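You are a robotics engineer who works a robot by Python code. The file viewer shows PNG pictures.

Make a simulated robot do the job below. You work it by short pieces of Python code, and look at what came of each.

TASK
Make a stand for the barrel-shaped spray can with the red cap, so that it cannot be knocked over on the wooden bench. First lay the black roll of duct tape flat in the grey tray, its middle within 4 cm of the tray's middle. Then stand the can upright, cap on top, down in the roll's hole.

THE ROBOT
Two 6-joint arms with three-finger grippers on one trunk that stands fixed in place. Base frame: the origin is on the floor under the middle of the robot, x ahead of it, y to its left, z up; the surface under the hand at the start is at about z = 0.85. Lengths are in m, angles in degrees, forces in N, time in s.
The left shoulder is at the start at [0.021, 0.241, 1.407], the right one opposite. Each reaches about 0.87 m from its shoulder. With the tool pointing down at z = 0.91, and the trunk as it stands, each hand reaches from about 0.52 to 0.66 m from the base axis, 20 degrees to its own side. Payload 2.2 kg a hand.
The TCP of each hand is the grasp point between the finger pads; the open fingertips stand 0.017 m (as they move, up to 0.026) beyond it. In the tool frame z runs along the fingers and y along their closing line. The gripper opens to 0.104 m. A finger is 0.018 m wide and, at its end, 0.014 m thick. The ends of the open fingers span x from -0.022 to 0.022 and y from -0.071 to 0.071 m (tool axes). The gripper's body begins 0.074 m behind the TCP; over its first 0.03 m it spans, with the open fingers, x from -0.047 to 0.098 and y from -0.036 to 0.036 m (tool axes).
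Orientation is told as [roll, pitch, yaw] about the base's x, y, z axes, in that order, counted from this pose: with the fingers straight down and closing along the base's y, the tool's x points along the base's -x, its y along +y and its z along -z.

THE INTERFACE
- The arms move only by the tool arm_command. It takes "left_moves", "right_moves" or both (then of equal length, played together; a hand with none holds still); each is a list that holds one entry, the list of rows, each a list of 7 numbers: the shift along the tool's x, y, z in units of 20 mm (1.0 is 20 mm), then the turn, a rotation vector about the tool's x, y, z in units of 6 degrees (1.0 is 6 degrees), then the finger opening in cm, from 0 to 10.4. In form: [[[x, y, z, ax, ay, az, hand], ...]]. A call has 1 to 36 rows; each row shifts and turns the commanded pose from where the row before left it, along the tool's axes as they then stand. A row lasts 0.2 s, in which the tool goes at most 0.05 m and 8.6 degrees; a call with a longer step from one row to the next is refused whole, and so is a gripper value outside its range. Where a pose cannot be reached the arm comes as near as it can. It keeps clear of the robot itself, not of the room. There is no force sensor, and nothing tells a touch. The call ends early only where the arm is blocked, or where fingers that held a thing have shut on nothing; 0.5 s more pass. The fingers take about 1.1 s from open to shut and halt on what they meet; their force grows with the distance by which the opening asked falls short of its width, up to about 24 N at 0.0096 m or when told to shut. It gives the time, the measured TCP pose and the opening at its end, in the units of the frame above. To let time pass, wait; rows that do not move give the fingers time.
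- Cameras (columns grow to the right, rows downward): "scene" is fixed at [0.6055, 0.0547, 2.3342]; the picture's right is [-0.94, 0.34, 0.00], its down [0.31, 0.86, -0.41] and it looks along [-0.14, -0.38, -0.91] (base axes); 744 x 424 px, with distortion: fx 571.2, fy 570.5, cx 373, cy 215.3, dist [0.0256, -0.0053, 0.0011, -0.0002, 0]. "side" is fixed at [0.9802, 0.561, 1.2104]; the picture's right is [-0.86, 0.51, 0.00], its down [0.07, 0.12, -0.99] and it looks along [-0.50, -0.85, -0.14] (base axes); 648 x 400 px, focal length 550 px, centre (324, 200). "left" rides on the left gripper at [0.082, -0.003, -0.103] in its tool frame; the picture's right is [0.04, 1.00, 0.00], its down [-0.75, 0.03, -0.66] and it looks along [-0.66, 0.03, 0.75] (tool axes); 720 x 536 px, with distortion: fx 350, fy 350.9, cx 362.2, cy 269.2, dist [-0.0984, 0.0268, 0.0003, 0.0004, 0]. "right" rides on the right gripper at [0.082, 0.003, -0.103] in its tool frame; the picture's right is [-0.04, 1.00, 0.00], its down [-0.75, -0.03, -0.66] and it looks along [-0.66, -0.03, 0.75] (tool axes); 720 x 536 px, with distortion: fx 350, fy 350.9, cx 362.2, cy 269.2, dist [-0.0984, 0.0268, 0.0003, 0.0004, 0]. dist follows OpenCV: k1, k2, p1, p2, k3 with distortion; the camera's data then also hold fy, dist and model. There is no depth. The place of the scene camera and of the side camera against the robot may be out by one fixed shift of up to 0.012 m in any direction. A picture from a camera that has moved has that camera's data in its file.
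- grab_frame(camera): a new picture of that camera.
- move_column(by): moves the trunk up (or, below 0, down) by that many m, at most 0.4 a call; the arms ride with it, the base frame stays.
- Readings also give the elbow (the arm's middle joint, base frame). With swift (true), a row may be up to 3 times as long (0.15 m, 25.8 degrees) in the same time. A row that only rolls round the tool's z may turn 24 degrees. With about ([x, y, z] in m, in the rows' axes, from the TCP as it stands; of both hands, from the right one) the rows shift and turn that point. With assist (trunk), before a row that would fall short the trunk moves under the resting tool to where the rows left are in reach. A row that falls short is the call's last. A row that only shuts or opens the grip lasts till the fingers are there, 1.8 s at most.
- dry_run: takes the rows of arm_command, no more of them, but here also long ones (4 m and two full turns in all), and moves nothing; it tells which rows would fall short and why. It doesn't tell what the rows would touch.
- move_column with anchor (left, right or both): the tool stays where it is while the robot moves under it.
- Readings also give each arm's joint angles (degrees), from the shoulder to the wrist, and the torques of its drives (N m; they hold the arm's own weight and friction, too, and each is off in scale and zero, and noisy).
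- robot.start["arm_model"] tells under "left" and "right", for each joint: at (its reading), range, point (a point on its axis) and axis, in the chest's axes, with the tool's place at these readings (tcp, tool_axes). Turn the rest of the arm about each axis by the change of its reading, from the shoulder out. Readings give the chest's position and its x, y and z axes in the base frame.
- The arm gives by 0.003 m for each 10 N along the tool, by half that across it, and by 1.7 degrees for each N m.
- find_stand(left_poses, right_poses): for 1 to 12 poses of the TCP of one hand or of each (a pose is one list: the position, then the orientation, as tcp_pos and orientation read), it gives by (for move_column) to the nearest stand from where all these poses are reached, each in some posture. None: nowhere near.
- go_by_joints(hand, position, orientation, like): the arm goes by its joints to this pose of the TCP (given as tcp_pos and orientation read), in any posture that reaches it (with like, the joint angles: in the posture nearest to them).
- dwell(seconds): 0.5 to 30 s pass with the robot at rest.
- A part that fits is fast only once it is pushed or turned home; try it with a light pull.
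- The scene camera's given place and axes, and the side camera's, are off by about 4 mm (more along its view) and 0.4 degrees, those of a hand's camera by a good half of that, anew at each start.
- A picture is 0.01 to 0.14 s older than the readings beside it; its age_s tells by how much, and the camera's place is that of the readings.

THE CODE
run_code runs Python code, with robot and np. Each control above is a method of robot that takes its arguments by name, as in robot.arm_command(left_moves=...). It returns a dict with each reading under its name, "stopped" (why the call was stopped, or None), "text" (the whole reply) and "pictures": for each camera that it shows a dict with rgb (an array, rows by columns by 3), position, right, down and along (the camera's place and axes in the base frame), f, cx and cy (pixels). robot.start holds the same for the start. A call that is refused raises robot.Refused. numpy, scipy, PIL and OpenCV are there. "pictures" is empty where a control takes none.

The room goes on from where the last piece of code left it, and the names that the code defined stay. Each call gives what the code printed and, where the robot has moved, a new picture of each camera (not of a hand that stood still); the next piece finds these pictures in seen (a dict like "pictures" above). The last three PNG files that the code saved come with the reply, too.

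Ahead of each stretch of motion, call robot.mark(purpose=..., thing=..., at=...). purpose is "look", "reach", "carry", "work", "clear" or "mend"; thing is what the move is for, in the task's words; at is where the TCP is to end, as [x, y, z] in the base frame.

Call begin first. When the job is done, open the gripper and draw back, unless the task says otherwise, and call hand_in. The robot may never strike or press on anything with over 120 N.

Request:
begin()

```text
The code runs in /workdir/runs/start0.
t: 0.0
left_tcp_pos: [0.6155, 0.2417, 1.0994]
left_orientation: [0.0, 0.1, 0.0]
left_width: 0.1041
left_joint angles: [52.1, 0.0, 0.0, 60.5, 0.0, -112.3, 0.0]
left_joint torques: [24.22, 1.17, -1.06, 6.62, -0.13, 0.07, 0.15]
left_elbow: [0.3087, 0.2429, 1.2201]
right_tcp_pos: [0.3502, -0.5211, 1.0987]
right_orientation: [-0.1, 0.0, 0.0]
right_width: 0.1039
right_joint angles: [-17.4, 91.7, 0.0, 107.0, 86.3, -72.7, 17.8]
right_joint torques: [7.41, 15.9, 2.32, 1.36, 0.1, -0.07, -0.17]
right_elbow: [0.0527, -0.583, 1.4093]
trunk travel left (down, up): [-0.599, 0.143]
chest position: [0.0017, -0.0, 1.4074]
chest axes: [[1.0, 0.0004, -0.0049], [-0.0004, 1.0, 0.0002], [0.0049, -0.0002, 1.0]]
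at 0 s; pictures: scene, right, left, side
```

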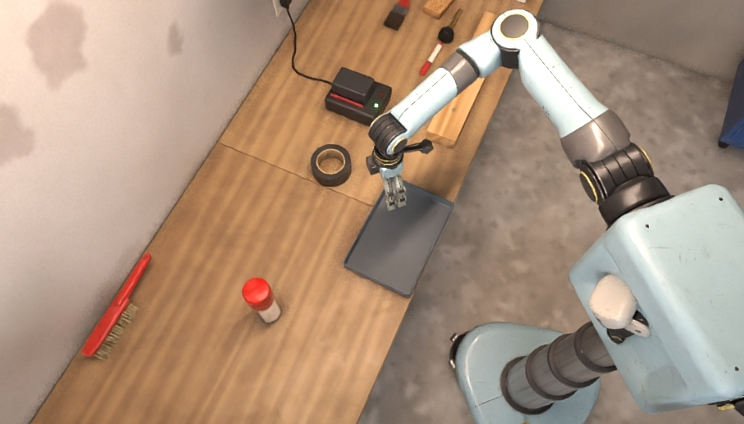

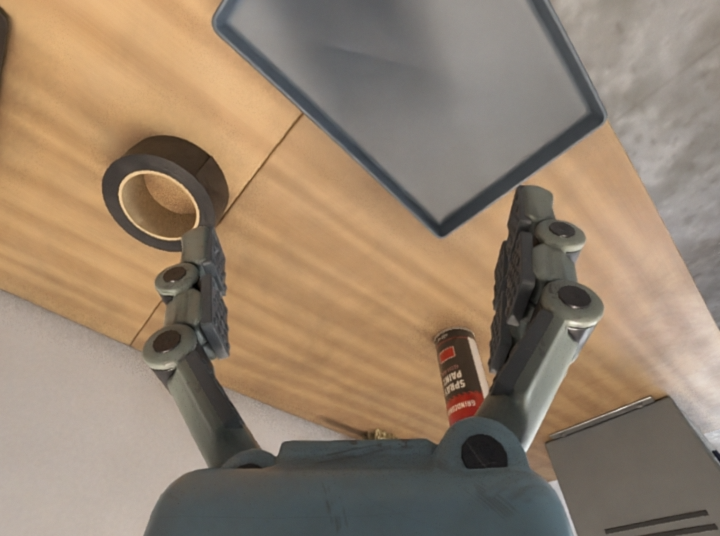

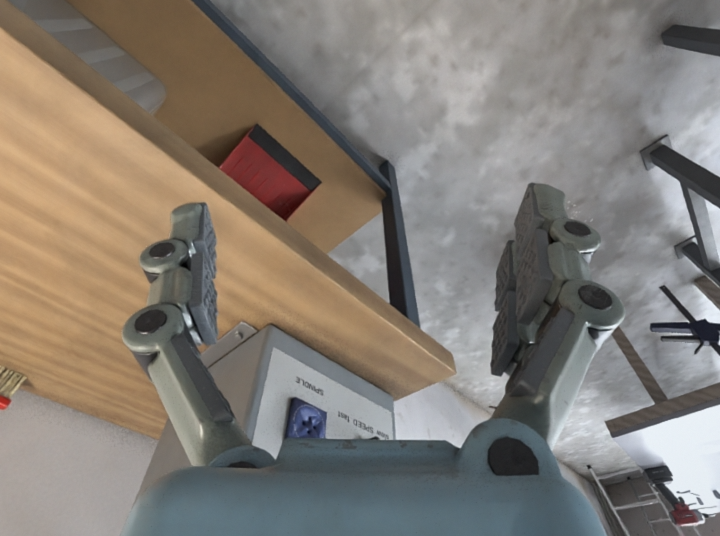

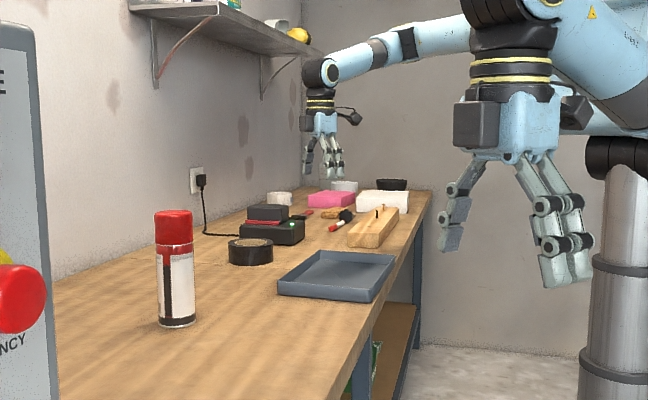

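```python
import cv2, json
from PIL import Image
st=robot.start
print(st.keys())
print(st['arm_model'])
P=st['pictures']
for k,v in P.items():
    print(k,{a:b for a,b in v.items() if a!='rgb'})
def crop(pic,box,s,name):
    im=Image.fromarray(np.asarray(pic['rgb']).astype(np.uint8)).crop(box)
    im=im.resize((im.width*s,im.height*s),Image.BICUBIC); im.save(name)
crop(P['scene'],(220,120,480,340),4,'a.png')
crop(P['side'],(130,180,410,340),4,'b.png')
crop(P['right'],(80,110,260,270),6,'c.png')
```

```text
dict_keys(['stopped', 'text', 't', 'left_tcp_pos', 'left_orientation', 'left_width', 'left_joint angles', 'left_joint torques', 'left_elbow', 'right_tcp_pos', 'right_orientation', 'right_width', 'right_joint angles', 'right_joint torques', 'right_elbow', 'trunk travel left (down, up)', 'chest position', 'chest axes', 'pictures', 'arm_model'])
{'left': {'at': [52.09, 0.01, 0.0, 60.46, 0.01, -112.29, 0.01], 'range': [[-66.0, 170.0], [-23.0, 147.0], [0.0, 0.0], [2.0, 144.0], [-164.0, 164.0], [-115.0, 115.0], [-172.0, 172.0]], 'point': [[0.0195, 0.1704, 0.0002], [0.0195, 0.2414, 0.0002], [0.1007, 0.2414, -0.063], [0.309, 0.2414, -0.1866], [0.4143, 0.2414, -0.1757], [0.6132, 0.2415, -0.0931], [0.6135, 0.2414, -0.1481]], 'axis': [[0.0, -1.0, 0.0002], [0.6142, 0.0001, 0.7892], [0.0, 0.0, 0.0], [0.0001, -1.0, 0.0001], [-0.9234, -0.0001, -0.3838], [0.0, -1.0, 0.0003], [-0.005, 0.0003, 1.0]], 'slides': [False, False, False, False, False, False, False], 'tcp': [0.6143, 0.2414, -0.3052], 'tool_axes': [[-1.0, -0.0002, -0.005], [-0.0002, 1.0, -0.0003], [0.005, -0.0003, -1.0]]}, 'right': {'at': [-17.43, 91.66, 0.0, 107.03, 86.25, -72.65, 17.82], 'range': [[-66.0, 170.0], [-23.0, 147.0], [0.0, 0.0], [2.0, 144.0], [-164.0, 164.0], [-115.0, 115.0], [-172.0, 172.0]], 'point': [[0.0195,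 -0.17, 0.0003], [0.0195, -0.241, 0.0003], [0.0204, -0.3439, 0.0031], [0.0515, -0.584, 0.0007], [0.1524, -0.5834, -0.031], [0.3484, -0.5204, -0.0943], [0.3487, -0.5204, -0.1493]], 'axis': [[0.0, -1.0, 0.0002], [-0.9542, 0.0, 0.2992], [0.0, 0.0, 0.0], [0.299, 0.029, 0.9538], [0.9098, 0.2927, -0.2942], [0.3066, -0.9518, 0.0014], [0.0044, 0.0, -1.0]], 'slides': [False, False, False, False, False, False, False], 'tcp': [0.3494, -0.5204, -0.3065], 'tool_axes': [[-1.0, -0.0006, -0.0044], [-0.0006, 1.0, 0.0], [0.0044, 0.0, -1.0]]}}
scene {'position': array([0.6055, 0.0547, 2.3342]), 'right': array([-0.9399,  0.3414,  0.    ]), 'down': array([ 0.3119,  0.8586, -0.4068]), 'along': array([-0.1389, -0.3824, -0.9135]), 'f': 571.2, 'cx': 373.0, 'cy': 215.3, 'fy': 570.5, 'dist': array([ 0.0256, -0.0053,  0.0011, -0.0002,  0.    ]), 'model': 'radial', 'age_s': 0.09}
right {'position': array([ 0.2678, -0.5195,  1.2019]), 'right': array([ 3.890e-02,  9.992e-01, -3.000e-04]), 'down': array([ 0.7555, -0.0292,  0.6545]), 'along': array([ 0.654 , -0.0257, -0.7561]), 'f': 350.0, 'cx': 362.2, 'cy': 269.2, 'fy': 350.9, 'dist': array([-0.0984,  0.0268,  0.0003,  0.0004,  0.    ]), 'model': 'radial', 'age_s': 0.069}
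left {'position': array([0.5323, 0.2374, 1.2026]), 'right': array([-0.0414,  0.9992, -0.0014]), 'down': array([0.7542, 0.0322, 0.6559]), 'along': array([ 0.6553,  0.0261, -0.7549]), 'f': 350.0, 'cx': 362.2, 'cy': 269.2, 'fy': 350.9, 'dist': array([-0.0984,  0.0268,  0.0003,  0.0004,  0.    ]), 'model': 'radial', 'age_s': 0.076}
side {'position': array([0.9802, 0.561 , 1.2104]), 'right': array([-0.8625,  0.5061,  0.    ]), 'down': array([ 0.0688,  0.1173, -0.9907]), 'along': array([-0.5013, -0.8545, -0.136 ]), 'f': 549.5, 'cx': 324.0, 'cy': 200.0, 'age_s': 0.076}
at 0 s; pictures: a.png, b.png, c.png
```

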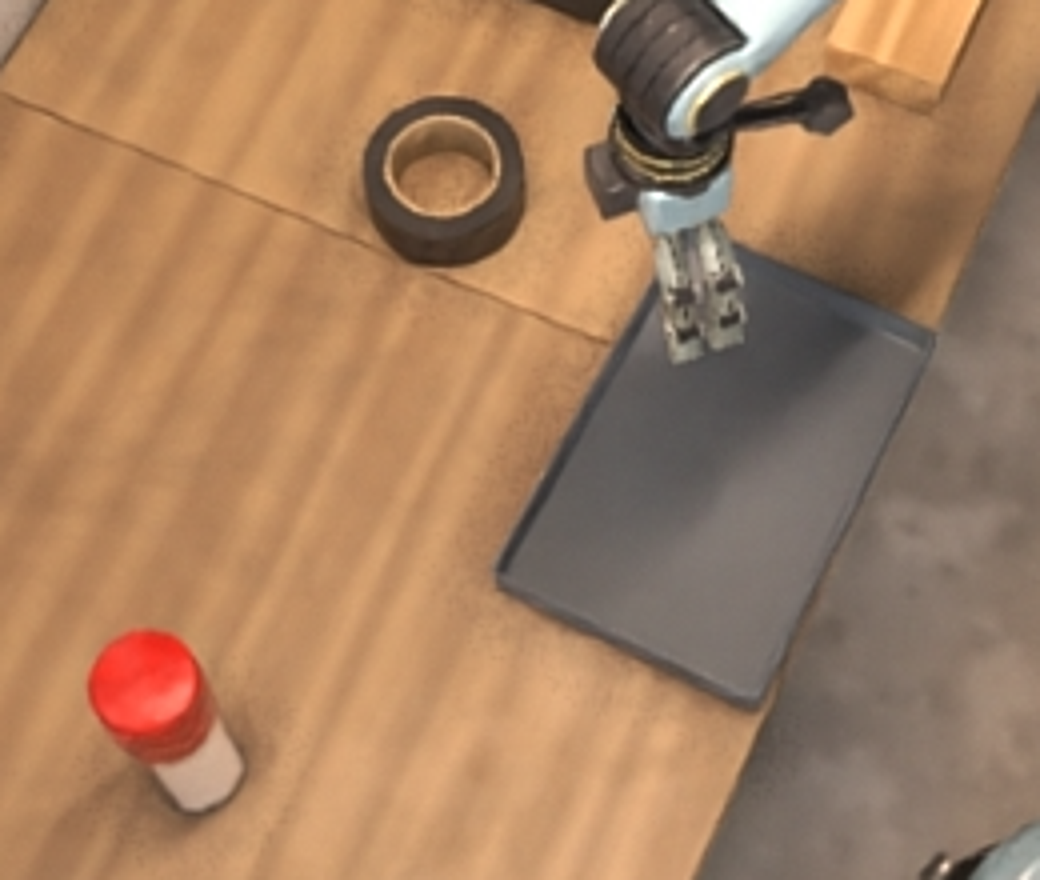

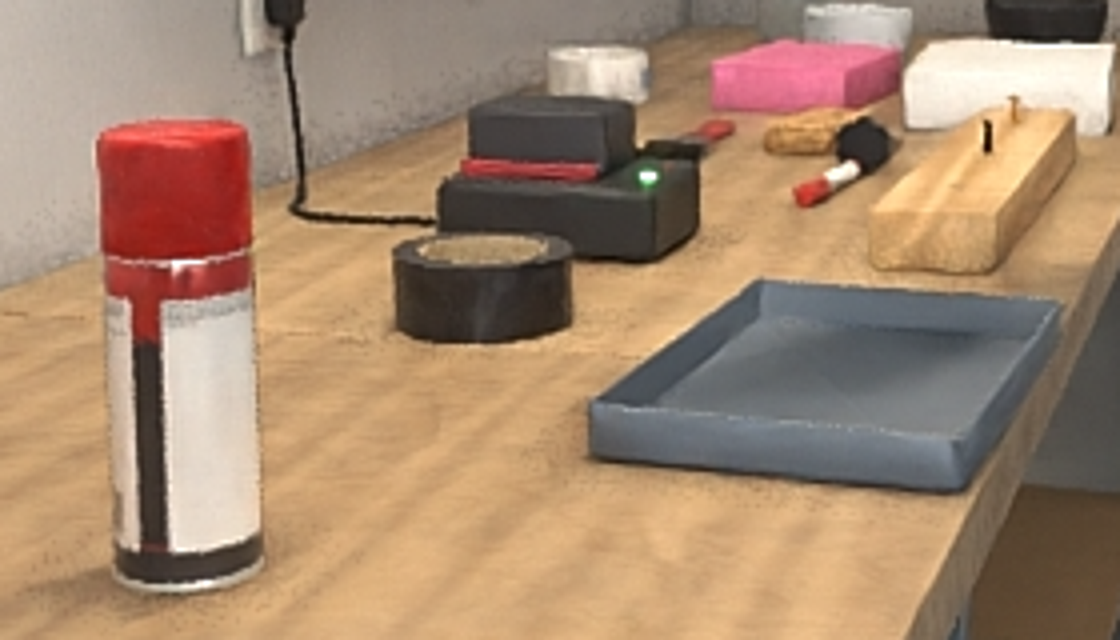

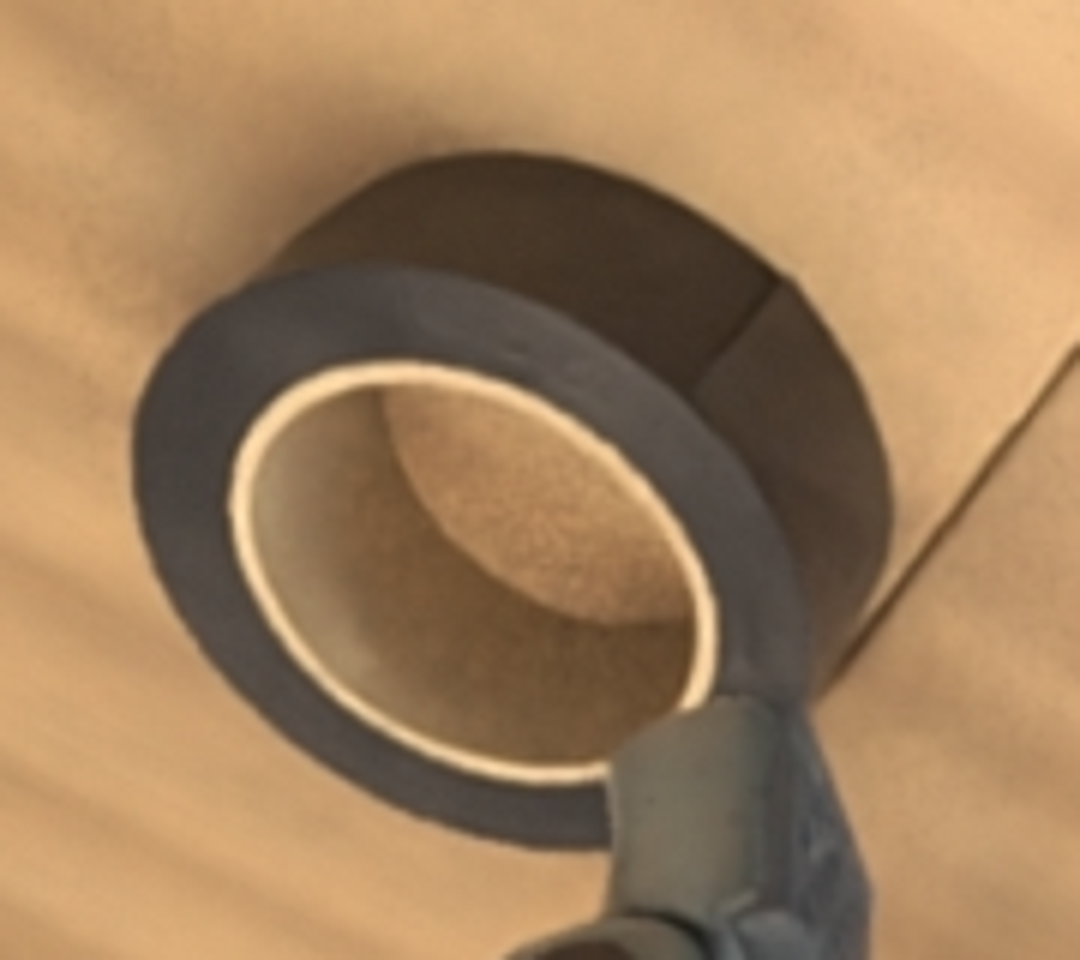

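```python
from scipy.optimize import least_squares
from scipy.spatial.transform import Rotation as Rot
def KD(p):
    K=np.array([[p['f'],0,p['cx']],[0,p.get('fy',p['f']),p['cy']],[0,0,1.]])
    D=np.array(p.get('dist',np.zeros(5)),float)
    R=np.array([p['right'],p['down'],p['along']],float)
    return K,D,R
def ray(p,uv):
    K,D,R=KD(p)
    n=cv2.undistortPointsIter(np.array([[uv]],float),K,D,None,None,(cv2.TERM_CRITERIA_COUNT|cv2.TERM_CRITERIA_EPS,50,1e-9))[0,0]
    d=R.T@np.array([n[0],n[1],1]); return np.array(p['position'],float),d/np.linalg.norm(d)
def onz(p,uv,z):
    o,d=ray(p,uv); return o+d*(z-o[2])/d[2]
def proj(p,X):
    K,D,R=KD(p); X=np.atleast_2d(X).astype(float)
    c=(X-p['position'])@R.T
    return cv2.projectPoints(c,np.zeros(3),np.zeros(3),K,D)[0][:,0]
def tri(obs):
    A=np.zeros((3,3));b=np.zeros(3);L=[]
    for p,uv in obs:
        o,d=ray(p,uv);M=np.eye(3)-np.outer(d,d);A+=M;b+=M@o;L.append((o,M))
    X=np.linalg.solve(A,b)
    return X,[round(float(np.linalg.norm(M@(X-o))),4) for o,M in L]
def un(box,s,X,Y): return (box[0]+X/s-.5,box[1]+Y/s-.5)
A=lambda X,Y:un((220,120),4,X,Y)
B=lambda X,Y:un((130,180),4,X,Y)
C=lambda X,Y:un((80,110),6,X,Y)
np.set_printoptions(precision=4,suppress=True)
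sc,sd,rt=P['scene'],P['side'],P['right']
print('tray c1',tri([(sc,A(498,572)),(sd,B(590,402)),(rt,(441,236))]))
print('tray c2',tri([(sc,A(760,702)),(sd,B(962,437)),(rt,(606,117))]))
print('tray c3',tri([(sc,A(936,336)),(sd,B(1062,302))]))
print('tray c4',tri([(rt,(212,24)),(sd,B(760,281))]))
print('roll top',tri([(sc,A(443,165)),(sd,B(482,248)),(rt,C(474,572))]))
print('can top',tri([(sc,A(145,681)),(sd,B(173,132))]))
crop(P['right'],(190,0,630,260),3,'a.png')
crop(P['right'],(400,300,520,440),7,'b.png')
```

```text
tray c1 (array([ 0.5017, -0.4446,  0.8879]), [0.0047, 0.0028, 0.007])
tray c2 (array([ 0.3697, -0.3033,  0.8873]), [0.0042, 0.0021, 0.0024])
tray c3 (array([ 0.1575, -0.5038,  0.8893]), [0.0057, 0.0057])
tray c4 (array([ 0.2884, -0.6363,  0.8908]), [0.0025, 0.0025])
roll top (array([ 0.4398, -0.7395,  0.9058]), [0.0075, 0.0045, 0.0099])
can top (array([ 0.7287, -0.3946,  1.0579]), [0.0014, 0.0014])
at 0 s; pictures: a.png, b.png
```

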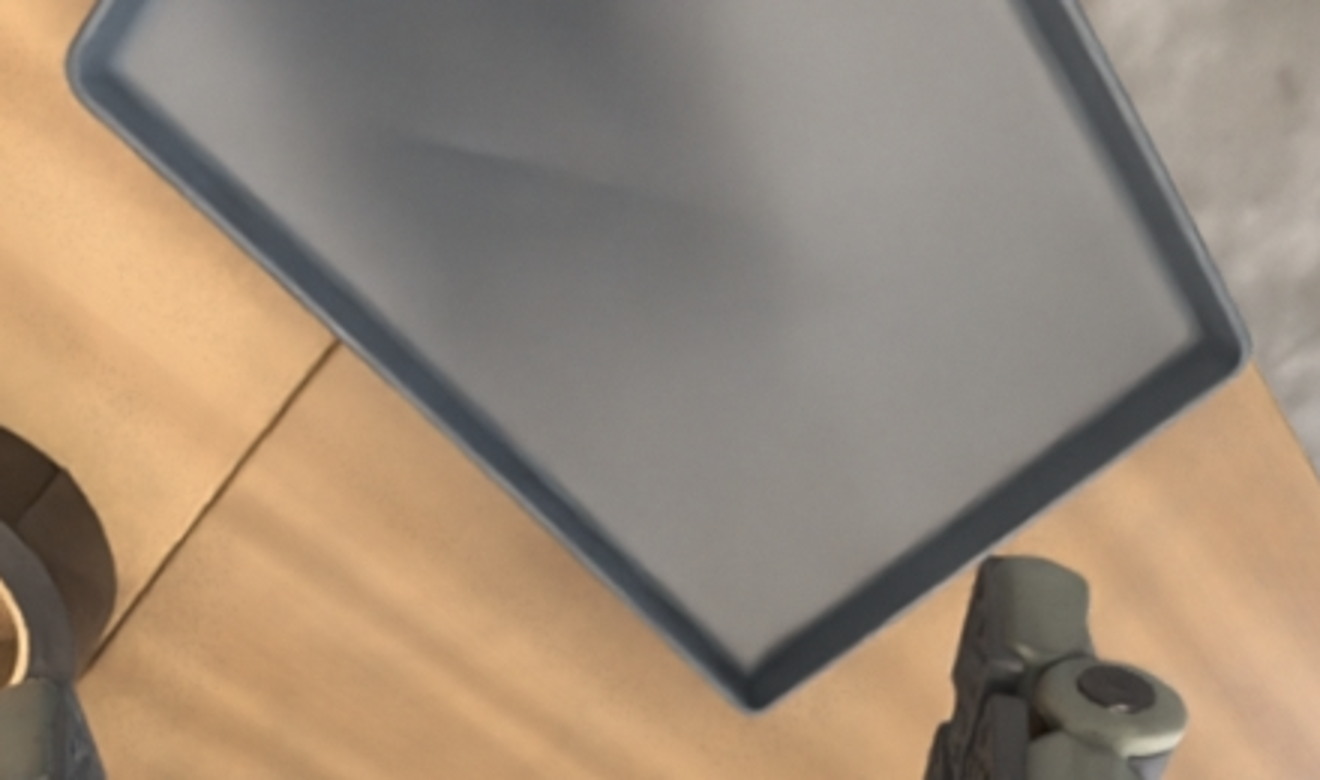

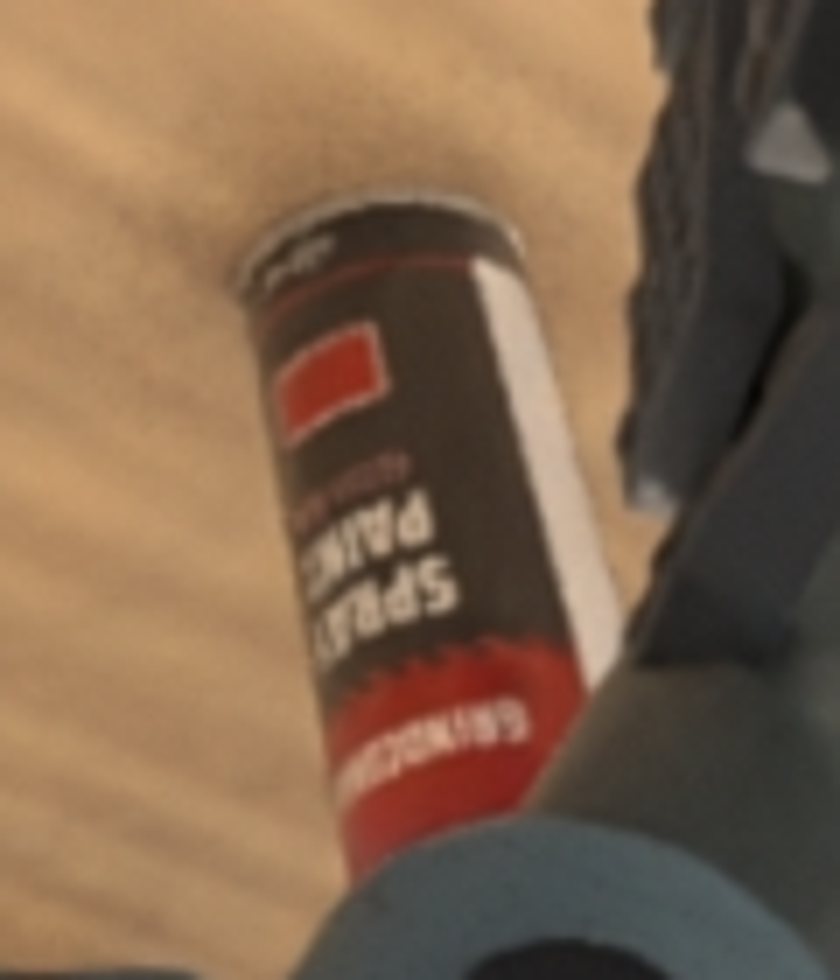

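```python
Dd=lambda X,Y:un((190,0),3,X,Y)
E=lambda X,Y:un((400,300),7,X,Y)
def adj(p,dt,dr):
    q=dict(p);R=Rot.from_rotvec(dr).as_matrix()
    q['position']=np.array(p['position'])+dt
    for k in('right','down','along'):q[k]=R@np.array(p[k])
    return q
def circ_res(p,pts,c,r,z):
    th=np.linspace(0,2*np.pi,721)
    uv=proj(p,np.c_[c[0]+r*np.cos(th),c[1]+r*np.sin(th),np.full_like(th,z)])
    out=[]
    for q in pts:
        i=min(np.argmin(((uv-q)**2).sum(1)),719); t=uv[i+1]-uv[i];t/=np.linalg.norm(t)
        out.append(t[0]*(q[1]-uv[i,1])-t[1]*(q[0]-uv[i,0]))
    return out
obs_roll_out_r=[C(133,450),C(160,360),C(240,290),C(370,262),C(520,293),C(695,400),C(790,550),C(165,590),C(270,720),C(420,820),C(560,851)]
obs_roll_in_r=[C(252,500),C(290,420),C(400,382),C(520,410),C(640,500),C(697,630),C(560,765),C(420,735),C(300,630)]
obs_roll_bot_r=[C(500,150),C(640,180),C(785,275),C(870,410),C(893,510),C(420,160)]
obs_roll_inbot_r=[C(385,410),C(440,525),C(530,595),C(620,625)]
obs_roll_out_s=[A(363,170),A(385,120),A(445,96),A(505,122),A(525,170)]
obs_roll_bot_s=[A(440,267),A(395,252),A(495,248)]
obs_roll_in_s=[A(389,166),A(443,119),A(497,166),A(443,213)]
def model(x):
    zb,rx,ry,Ro,Ri,rh,cx,cy,cr,ch,tx,ty,ta,tl,tw,th=x[:16]
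    e=x[16:]
    s=adj(sc,e[0:3]+e[3:6],e[6:9]);d=adj(sd,e[0:3]+e[9:12],e[12:15]);r=adj(rt,e[15:18],e[18:21])
    u=np.array([np.cos(ta),np.sin(ta),0]);v=np.array([-u[1],u[0],0]);c=np.array([tx,ty,zb+th])
    c1=c+u*tl/2-v*tw/2;c2=c+u*tl/2+v*tw/2;c3=c-u*tl/2+v*tw/2;c4=c-u*tl/2-v*tw/2
    res=[]
    for p,X,uv in [(s,c1,A(496,574)),(d,c1,B(588,402)),(r,c1,Dd(752,720)),(s,c2,A(760,703)),(d,c2,B(962,437)),(r,c2,Dd(1258,358)),(s,c3,A(938,336)),(d,c3,B(1064,302)),(r,c4,Dd(55,78)),(d,c4,B(758,280)),
                   (s,[cx,cy,zb+ch],A(145,681)),(d,[cx,cy,zb+ch],B(173,131)),(d,[rx,ry,zb+rh],B(482,249))]:
        res+=list((proj(p,X)[0]-uv)/1.0)
    res+=circ_res(r,obs_roll_out_r,(rx,ry),Ro,zb+rh)+circ_res(r,obs_roll_in_r,(rx,ry),Ri,zb+rh)+circ_res(r,obs_roll_bot_r,(rx,ry),Ro,zb)+circ_res(r,obs_roll_inbot_r,(rx,ry),Ri,zb)
    res+=circ_res(s,obs_roll_out_s,(rx,ry),Ro,zb+rh)+circ_res(s,obs_roll_bot_s,(rx,ry),Ro,zb)+circ_res(s,obs_roll_in_s,(rx,ry),Ri,zb+rh)
    res+=circ_res(d,[B(392,251),B(573,249)],(rx,ry),Ro,zb+rh)+circ_res(d,[B(482,342),B(430,338),B(540,336)],(rx,ry),Ro,zb)
    res+=circ_res(d,[B(188,593),B(135,587),B(245,580),B(112,567),B(266,560)],(cx,cy),cr,zb)
    res+=circ_res(r,[E(237,275),E(300,213),E(400,187),E(480,203),E(523,245)],(cx,cy),cr,zb)
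    res+=circ_res(s,[A(200,814),A(232,798),A(246,770)],(cx,cy),cr,zb)
    res=list(np.array(res)/0.6)
    sig=np.r_[[.007]*3,[.004]*3,[.006]*3,[.004]*3,[.006]*3,[.002]*3,[.004]*3]
    return np.r_[res,e/sig]
x0=np.r_[.855,.44,-.74,.055,.038,.048,.729,-.395,.033,.2,.33,-.47,.75,.29,.19,.03,np.zeros(21)]
f=least_squares(model,x0,x_scale=.01,diff_step=None)
cov=np.linalg.inv(f.jac.T@f.jac)
for n,v,s_ in zip('zb,rx,ry,Ro,Ri,rh,cx,cy,cr,ch,tx,ty,ta,tl,tw,th'.split(','),f.x,np.sqrt(np.diag(cov))):print(n,round(v,4),round(s_,4))
print(f.x[16:].reshape(-1,3));print(f.fun.round(1))
fit0=f.x.copy()
```

```text
zb 0.8511 0.0024
rx 0.4391 0.0023
ry -0.7358 0.0026
Ro 0.058 0.0004
Ri 0.0379 0.0003
rh 0.0471 0.0006
cx 0.7277 0.0029
cy -0.3892 0.0022
cr 0.0333 0.0006
ch 0.197 0.0016
tx 0.3293 0.0021
ty -0.4692 0.0019
ta 0.7505 0.0033
tl 0.2972 0.0017
tw 0.1975 0.0011
th 0.0291 0.0011
[[ 0.0004  0.     -0.0034]
 [ 0.0013  0.0009  0.0007]
 [ 0.0057  0.0032 -0.0033]
 [-0.0012 -0.0009 -0.0019]
 [ 0.0057  0.0009  0.0004]
 [-0.     -0.      0.0003]
 [-0.0018 -0.0005  0.0011]]
[-2.  -0.8  0.1  0.7  0.2  0.2 -0.9 -0.4  0.5  0.3 -0.  -0.5  0.7 -0.4
 -0.9 -0.7  0.6 -0.3 -0.1 -0.7 -0.8 -0.1  0.3  0.1  0.5 -0.1 -0.3 -0.6
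 -0.9 -0.1  0.4  1.9 -0.5  0.3 -0.4  0.9 -0.   0.5  0.1 -0.2 -0.4 -0.3
 -0.4 -0.   0.7 -0.6  0.4  0.7  1.1 -0.7 -0.4  0.3  0.4  0.  -0.3 -0.
 -0.2 -0.3 -0.1 -1.   0.1 -0.3  0.2 -1.7  0.7  0.3  0.1  0.2  0.1 -0.
 -0.3 -0.8 -0.1  0.7 -0.6  0.7  0.4  0.4  0.1 -0.2  0.  -0.2  0.6 -0.7
 -0.7 -0.9  0.1  0.  -0.5  0.3  0.2  0.2  0.9  0.5 -0.5 -0.3 -0.2 -0.5
  1.   0.2  0.1 -0.  -0.   0.1 -0.4 -0.1  0.3]
at 0 s; pictures: none, as the robot has not moved
```

```python
R0=np.diag([-1.,1,-1])
def Rof(o): return Rot.from_euler('xyz',o,degrees=True).as_matrix()@R0
def ori(R): return Rot.from_matrix(R@R0.T).as_euler('xyz',degrees=True)
M=st['arm_model']['right']
def fk(q,cp=None,ca=None):
    cp=np.array(st['chest position']) if cp is None else np.array(cp); ca=np.array(st['chest axes']).T if ca is None else np.array(ca).T
    R=np.eye(3);t=np.zeros(3);pts=[]
    for i in range(7):
        p=np.array(M['point'][i]);a=np.array(M['axis'][i]);pts.append(R@p+t)
        if i==2: continue
        r=Rot.from_rotvec(a/np.linalg.norm(a)*np.radians(q[i]-M['at'][i])).as_matrix()
        t=t+R@(p-r@p);R=R@r
    return cp+ca@(R@M['tcp']+t),ca@R@np.array(M['tool_axes']).T,[cp+ca@p for p in pts]
idx=[0,1,3,4,5,6];rng=np.array(M['range'])[idx]
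def ik(p,R,q0,cp=None,ca=None):
    def F(x):
        q=np.zeros(7);q[idx]=x;a,b,_=fk(q,cp,ca)
        return np.r_[(a-p)*5,Rot.from_matrix(b@R.T).as_rotvec()]
    s=least_squares(F,np.clip(np.array(q0,float)[idx],rng[:,0]+.1,rng[:,1]-.1),bounds=(rng[:,0],rng[:,1]))
    q=np.zeros(7);q[idx]=s.x;return q,np.linalg.norm(s.fun)
q0=st['right_joint angles'];print(fk(q0)[0])
poses={'roll':[.439,-.688,.878,0,0,0],'roll30':[.415,-.694,.878,0,0,30],'rollplace':[.329,-.421,.882,0,0,0],'rollplace30':[.305,-.427,.882,0,0,30],
'can70':[.728,-.389,.965,0,-70,0],'canplace70':[.329,-.469,.97,0,-70,0],'canplace70b':[.329,-.469,.97,0,-70,-40],'cantop':[.728,-.389,.99,0,0,0]}
for k,v in poses.items():
    print(k,robot.find_stand(right_poses=[v])['text'])
    for dz in(0,-.1):
        q,e=ik(np.array(v[:3]),Rof(v[3:]),q0,np.array(st['chest position'])+[0,0,dz]);print('   ',dz,q.round(0),round(e,4),fk(q,np.array(st['chest position'])+[0,0,dz])[2][3])
print('charger',[onz(sc,u,.9) for u in[(325,99),(378,119),(392,90)]])
print('bench edge',[onz(sc,u,.851) for u in[(358,420),(410,300),(480,140)]],'wall',[onz(sc,u,.851) for u in[(30,420),(220,142)]])
```

```text
[ 0.3498 -0.5204  1.0994]
roll by: -0.4
    0 [ 46.  40.   0.  11.  29. -63. -44.] 0.0974 [ 0.229  -0.4632  1.2459]
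    -0.1 [ 40.  46.   0.  34.  34. -85. -37.] 0.0 [ 0.1982 -0.487   1.1436]
roll30 by: -0.4
    0 [ 44.  42.   0.  11.  32. -64. -76.] 0.0595 [ 0.2204 -0.4701  1.2446]
    -0.1 [ 32.  49.   0.  42.  40. -86. -64.] 0.0 [ 0.1663 -0.5002  1.133 ]
rollplace by: 0.0
    0 [ -8.  34.   0.  99.  34. -90.   5.] 0.0 [ 0.0122 -0.4325  1.1213]
    -0.1 [ -8.  47.   0. 113.  47. -98.  17.] 0.0 [ 0.0195 -0.4909  1.0705]
rollplace30 by: 0.0
    0 [-13.  38.   0. 102.  36. -87. -23.] 0.0 [-0.0097 -0.4501  1.1355]
    -0.1 [-14.  54.   0. 116.  52. -92.  -9.] 0.0 [ 0.0003 -0.5183  1.1042]
can70 by: -0.3
    0 [ 36.  14.   0.  37.  81. -12. -73.] 0.0 [ 0.24   -0.3237  1.1546]
    -0.1 [ 31.  17.   0.  63.  31. -26. -17.] 0.0 [ 0.2142 -0.3402  1.0399]
canplace70 by: 0.0
    0 [-47.  54.   0. 107. -91. -22. 142.] 0.0 [-0.1071 -0.5187  1.2492]
    -0.1 [-66.  85.   0. 121. -68. -57. 140.] 0.1448 [ 0.0072 -0.5829  1.2681]
canplace70b by: 0.0
    0 [-33.  25.   0. 114. -52. -49.  87.] 0.0 [-0.1263 -0.3842  1.1312]
    -0.1 [-38.  41.   0. 132. -38. -67.  84.] 0.0 [-0.1129 -0.4667  1.0846]
cantop by: None
    0 [ 67.  11.   0.  11.   4. -66. -11.] 0.3147 [ 0.3433 -0.3084  1.3054]
    -0.1 [ 76.  12.   0.  11.   3. -77. -12.] 0.2331 [ 0.3544 -0.3107  1.2539]
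charger [array([ 0.3922, -0.9571,  0.9   ]), array([ 0.2664, -0.8354,  0.9   ]), array([ 0.1903, -0.9189,  0.9   ])]
bench edge [array([ 0.6014, -0.0638,  0.851 ]), array([ 0.3717, -0.3001,  0.851 ]), array([-0.0085, -0.6901,  0.851 ])] wall [array([ 1.3476, -0.3394,  0.851 ]), array([ 0.73  , -0.9507,  0.851 ])]
at 0 s; pictures: scene, side
```

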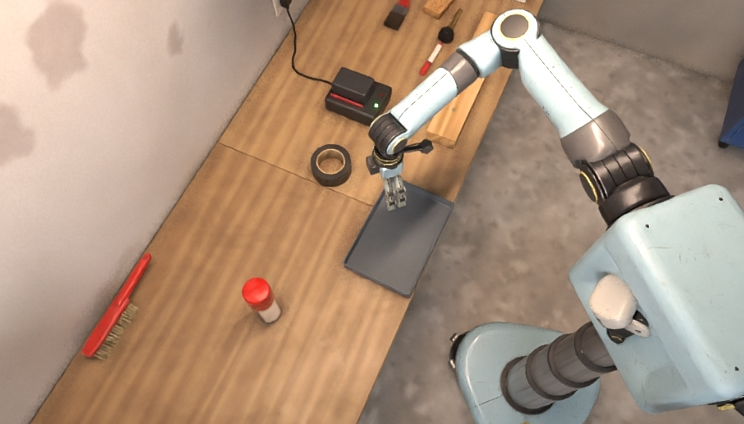

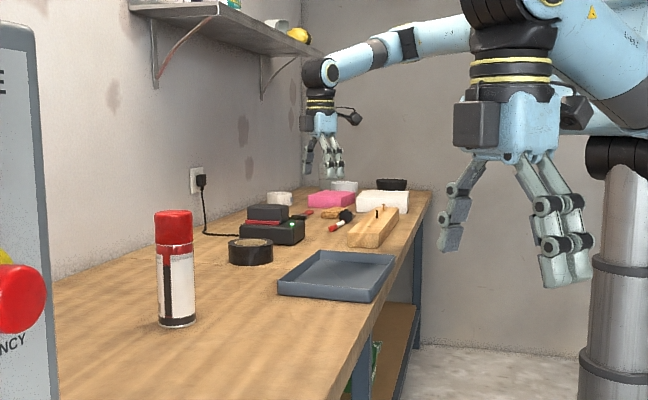

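```python
cur=dict(st)
def pose(h='right'): return np.array(cur[h+'_tcp_pos'],float),Rof(cur[h+'_orientation'])
def rows_from(p,R,seq):
    rows=[]
    for (p1,R1,w) in seq:
        rows.append([float(a) for a in np.r_[R.T@(p1-p)/.02,np.degrees(Rot.from_matrix(R.T@R1).as_rotvec())/6,w]]);p,R=p1,R1
    return rows
p,R=pose()
def dr(*ps):
    return robot.dry_run(right_moves=[rows_from(p,R,[(np.array(v[:3]),Rof(v[3:]),6) for v in ps])])
r=dr([.408,-.699,.96,0,0,40],[.408,-.699,.878,0,0,40]);print(r)
for v in ([.408,-.699,.878,0,0,40],[.408,-.699,.92,0,0,40],[.408,-.699,.96,0,0,40],[.408,-.699,1.0,0,0,40],[.39,-.68,.878,0,0,40],[.38,-.66,.878,0,0,40],[.36,-.64,.878,0,0,40]):
    print(v,robot.find_stand(right_poses=[v])['text'])
print(dr([.728,-.389,.965,0,-70,-10])['text'])
```

```text
{'stopped': None, 'text': 'right hand would fall short: row 2 (row 2: the arm is stretched; short by 0.027 m and 0.0 degrees; the last pose is in reach with the trunk moved by -0.05 m; with assist the robot looks for a place from which the rows are in reach)', 'right hand would fall short': 'row 2 (row 2: the arm is stretched; short by 0.027 m and 0.0 degrees; the last pose is in reach with the trunk moved by -0.05 m; with assist the robot looks for a place from which the rows are in reach)', 'pictures': {}}
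[0.408, -0.699, 0.878, 0, 0, 40] by: -0.4
[0.408, -0.699, 0.92, 0, 0, 40] by: -0.3
[0.408, -0.699, 0.96, 0, 0, 40] by: -0.3
[0.408, -0.699, 1.0, 0, 0, 40] by: -0.2
[0.39, -0.68, 0.878, 0, 0, 40] by: -0.3
[0.38, -0.66, 0.878, 0, 0, 40] by: -0.2
[0.36, -0.64, 0.878, 0, 0, 40] by: -0.2
every row is in reach
at 0 s; pictures: scene, side
```

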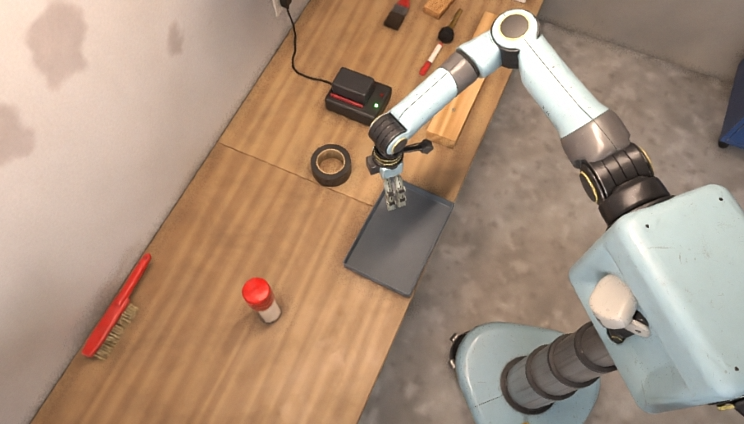

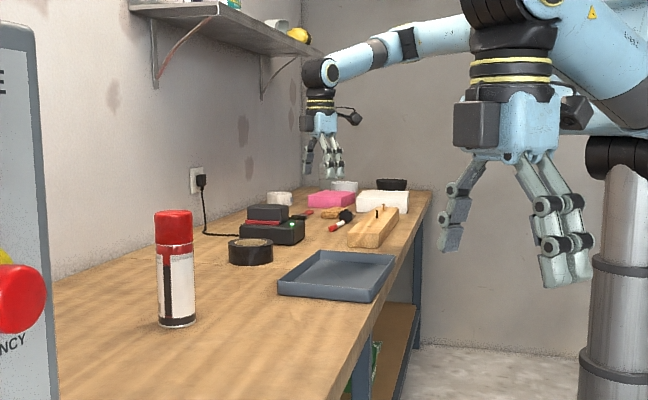

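```python
print(proj(sc,rt['position']),proj(sd,rt['position']),proj(sd,P['left']['position']))
print('stalk end',tri([(sc,(426,146.5)),(sd,(355.5,118))]))
def over(pic,box,s,name,curves=(),pts=()):
    im=np.array(Image.fromarray(np.asarray(pic['rgb']).astype(np.uint8)).crop(box).resize(((box[2]-box[0])*s,(box[3]-box[1])*s),Image.BICUBIC))
    for c in curves:
        for u in (proj(pic,c)+.5-box[:2])*s: cv2.circle(im,(int(u[0]),int(u[1])),1,(0,255,0),-1)
    for c in pts:
        u=((proj(pic,c)+.5-box[:2])*s)[0]; cv2.drawMarker(im,(int(u[0]),int(u[1])),(255,0,255),cv2.MARKER_CROSS,14,1)
    Image.fromarray(im).save(name)
def circ(c,r,z,n=90):
    th=np.linspace(0,2*np.pi,n);return np.c_[c[0]+r*np.cos(th),c[1]+r*np.sin(th),np.full_like(th,z)]
over(sd,(280,40,400,200),6,'a.png',pts=[rt['position'],st['right_tcp_pos'],np.array(st['right_tcp_pos'])+[0,0,.074]])
over(sd,(410,0,648,310),3,'b.png',pts=[P['left']['position'],st['left_tcp_pos'],np.array(st['left_tcp_pos'])+[0,0,.074]])
over(sc,(340,100,460,220),7,'c.png',pts=[rt['position'],st['right_tcp_pos'],np.array(st['right_tcp_pos'])+[0,0,.074]])
```

```text
[[426.3052 154.9004]] [[352.9866 128.2517]] [[567.5438 133.1919]]
stalk end (array([ 0.2634, -0.525 ,  1.2258]), [0.0049, 0.0049])
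at 0 s; pictures: a.png, b.png, c.png
```

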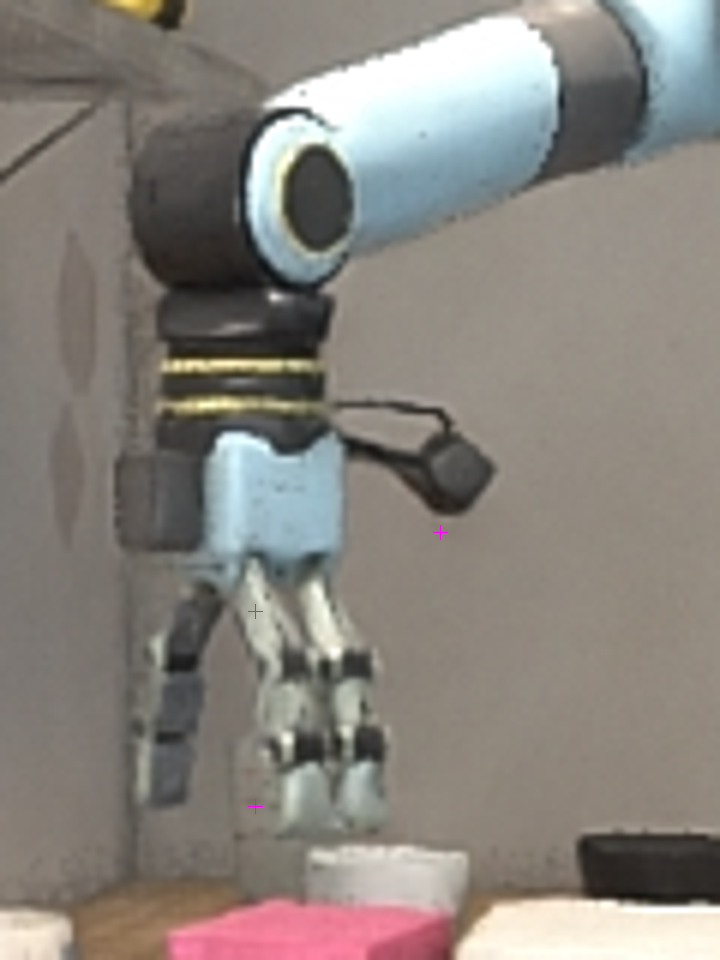

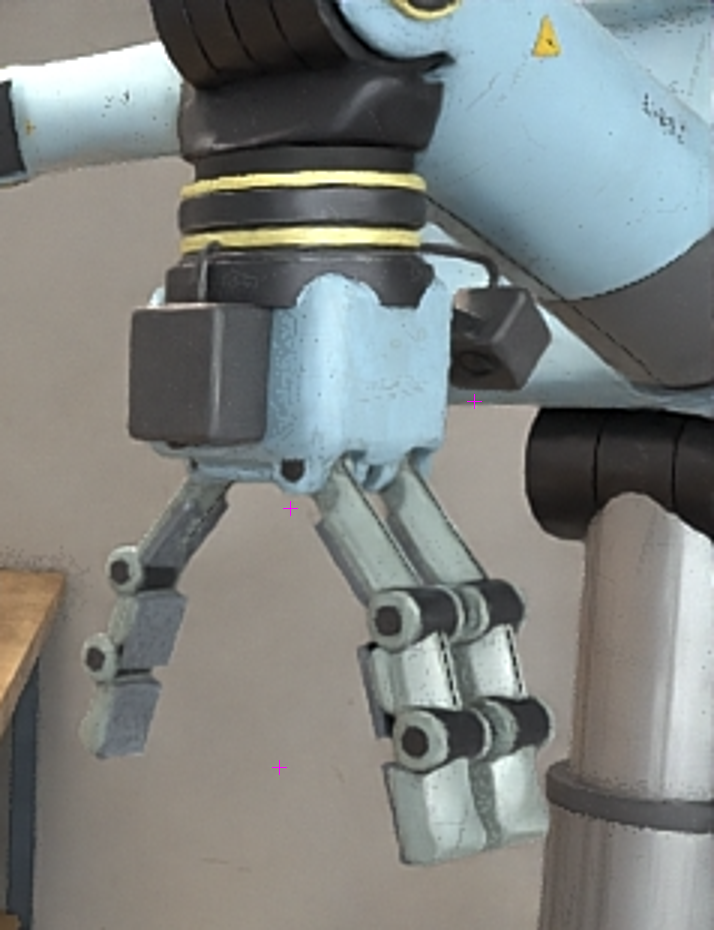

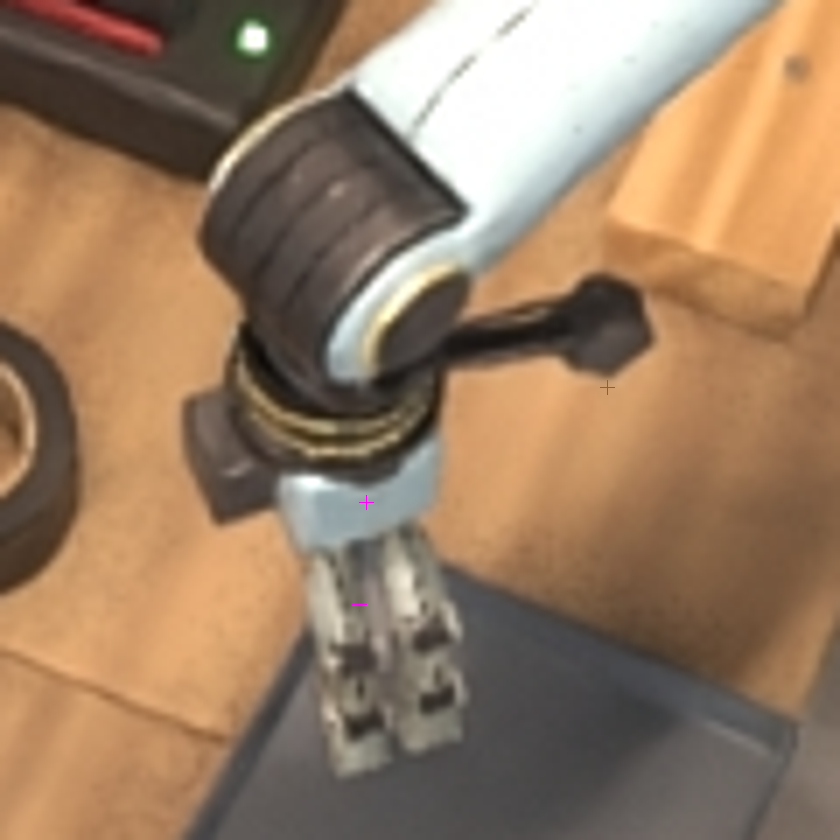

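```python
from scipy.spatial.transform import Slerp
from scipy.special import comb
def bez(ctrl,s):
    ctrl=np.array(ctrl,float);n=len(ctrl)-1
    return sum(comb(n,i)*s**i*(1-s)**(n-i)*ctrl[i] for i in range(n+1))
ease=lambda u:0.5-0.5*np.cos(np.pi*np.clip(u,0,1))
def path(ctrl,Ra,Rb,w0,w1,n,ru=(0,1),wu=(0,1)):
    sl=Slerp([0,1],Rot.from_matrix([Ra,Rb]));out=[]
    for i in range(1,n+1):
        u=i/n
        out.append((bez(ctrl,ease(u)),sl(float(ease((u-ru[0])/(ru[1]-ru[0])))).as_matrix(),w0+(w1-w0)*float(np.clip((u-wu[0])/(wu[1]-wu[0]),0,1))))
    return out
def show(r):
    for k in('stopped','t','right_tcp_pos','right_orientation','right_width','right_joint angles','right_joint torques','chest position','left_tcp_pos'):print(k,r.get(k))
def go(seq,**kw):
    p,R=pose();rows=rows_from(p,R,seq)
    d=robot.dry_run(right_moves=[rows])['text']
    if 'every row' not in d: print('NOT RUN',d);return
    r=robot.arm_command(right_moves=[rows],**kw);cur.update(r);show(r);return r
roll=fit0[1:3].copy();tray=fit0[10:12].copy();can=fit0[6:8].copy();zb=.851
yaw=30;ydir=np.array([-np.sin(np.radians(yaw)),np.cos(np.radians(yaw))])
g=roll+.048*ydir
robot.mark(purpose='reach',thing='black roll of duct tape',at=[float(g[0]),float(g[1]),.882])
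r=robot.move_column(by=-0.10);cur.update(r);print(r['text'])
p,R=pose()
if p[2]>.97:
    go(path([p,[g[0],g[1],p[2]],[g[0],g[1],.945]],R,Rof([0,0,yaw]),10.4,5.2,9))
```

```text
t: 1.8
left_tcp_pos: [0.6163, 0.2406, 1.0004]
left_orientation: [0.0, 0.1, 0.0]
left_width: 0.1041
left_joint angles: [52.3, 0.0, 0.0, 62.0, 0.0, -113.1, 0.0]
left_joint torques: [23.8, 1.07, 0.01, 6.06, -0.11, 0.05, 0.11]
left_elbow: [0.3121, 0.2401, 1.116]
right_tcp_pos: [0.3499, -0.5196, 0.9951]
right_orientation: [0.1, 0.7, 0.1]
right_width: 0.1039
right_joint angles: [-13.3, 87.0, 0.0, 107.0, 83.3, -77.7, 17.2]
right_joint torques: [6.23, 15.53, 2.28, 1.44, 0.0, 0.04, -0.14]
right_elbow: [0.051, -0.585, 1.2826]
trunk travel left (down, up): [-0.499, 0.243]
chest position: [0.005, -0.0001, 1.3083]
chest axes: [[0.9998, 0.0, -0.0198], [0.0, 1.0, 0.0002], [0.0198, -0.0002, 0.9998]]
stopped None
t 4.5
right_tcp_pos [0.416, -0.6919, 0.9442]
right_orientation [0.0, 0.1, 29.7]
right_width 0.0518
right_joint angles [30.0, 54.6, 0.0, 54.2, 45.7, -95.5, -58.3]
right_joint torques [10.68, 17.0, 2.04, 6.55, 0.06, -0.14, -0.13]
chest position [0.0055, -0.0002, 1.3082]
left_tcp_pos [0.6152, 0.24, 0.9979]
at 5 s; pictures: scene, right, left, side
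```

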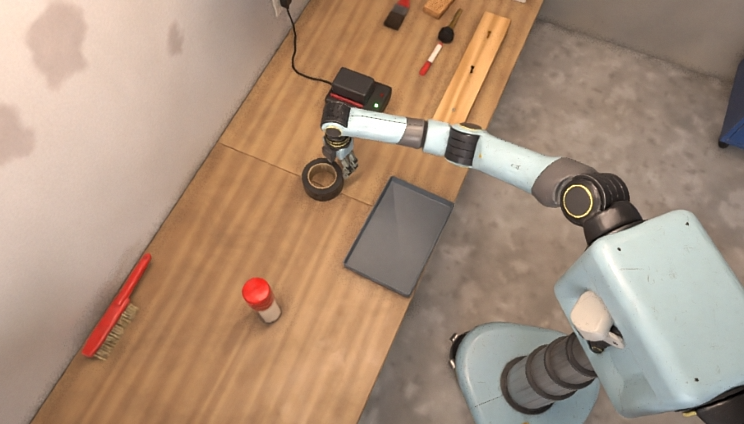

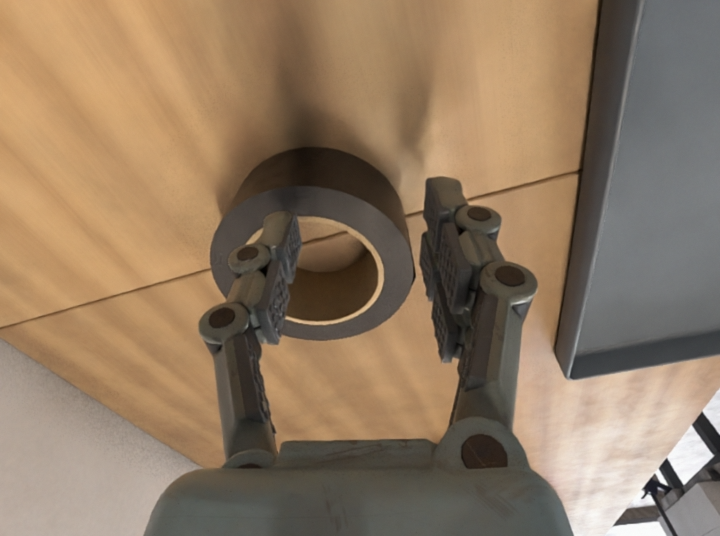

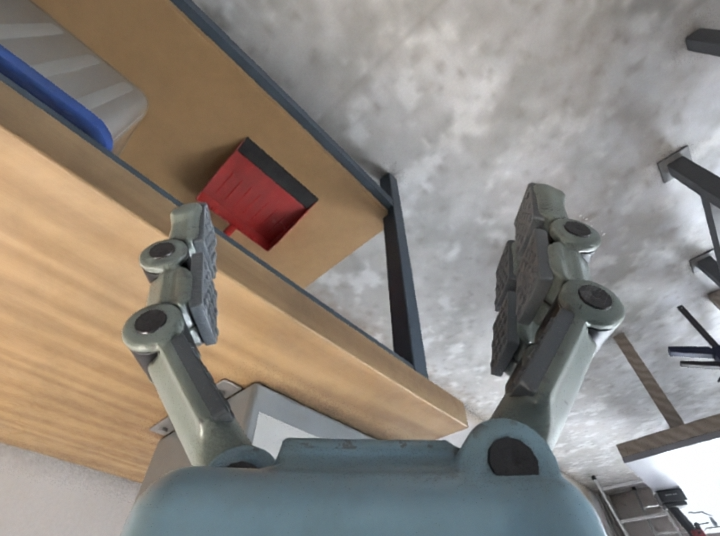

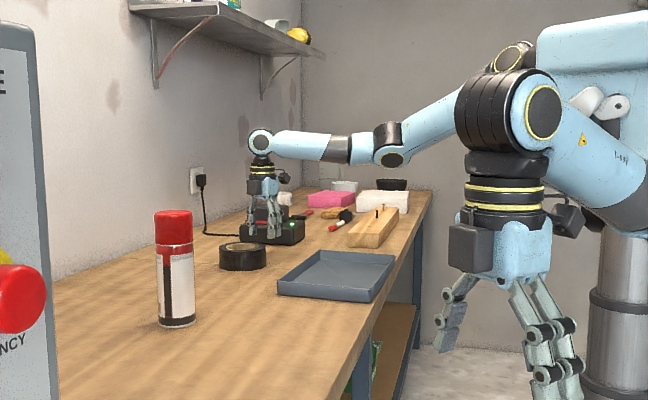

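```python
S1=dict(seen)
e=fit0[16:]
def cal(name,p):
    if name=='scene':return adj(p,e[0:3]+e[3:6],e[6:9])
    if name=='side':return adj(p,e[0:3]+e[9:12],e[12:15])
    return p
n2=robot.grab_frame(camera='right')['pictures']['right']
print(np.abs(n2['rgb'].astype(float)-S1['right']['rgb'])[140:350,200:420].mean())
crop(n2,(190,130,470,370),4,'a.png')
s1=cal('scene',S1['scene'])
over(s1,(280,130,460,310),5,'b.png',curves=[circ(roll,.058,.898)])
over(cal('side',S1['side']),(130,180,410,340),4,'c.png',curves=[circ(roll,.058,.898),circ(can,.033,.851)])
print(onz(s1,(322.5,175.5),.898))
```

```text
7.440108225108225
[ 0.4749 -0.699   0.898 ]
at 5 s; pictures: a.png, b.png, c.png
```

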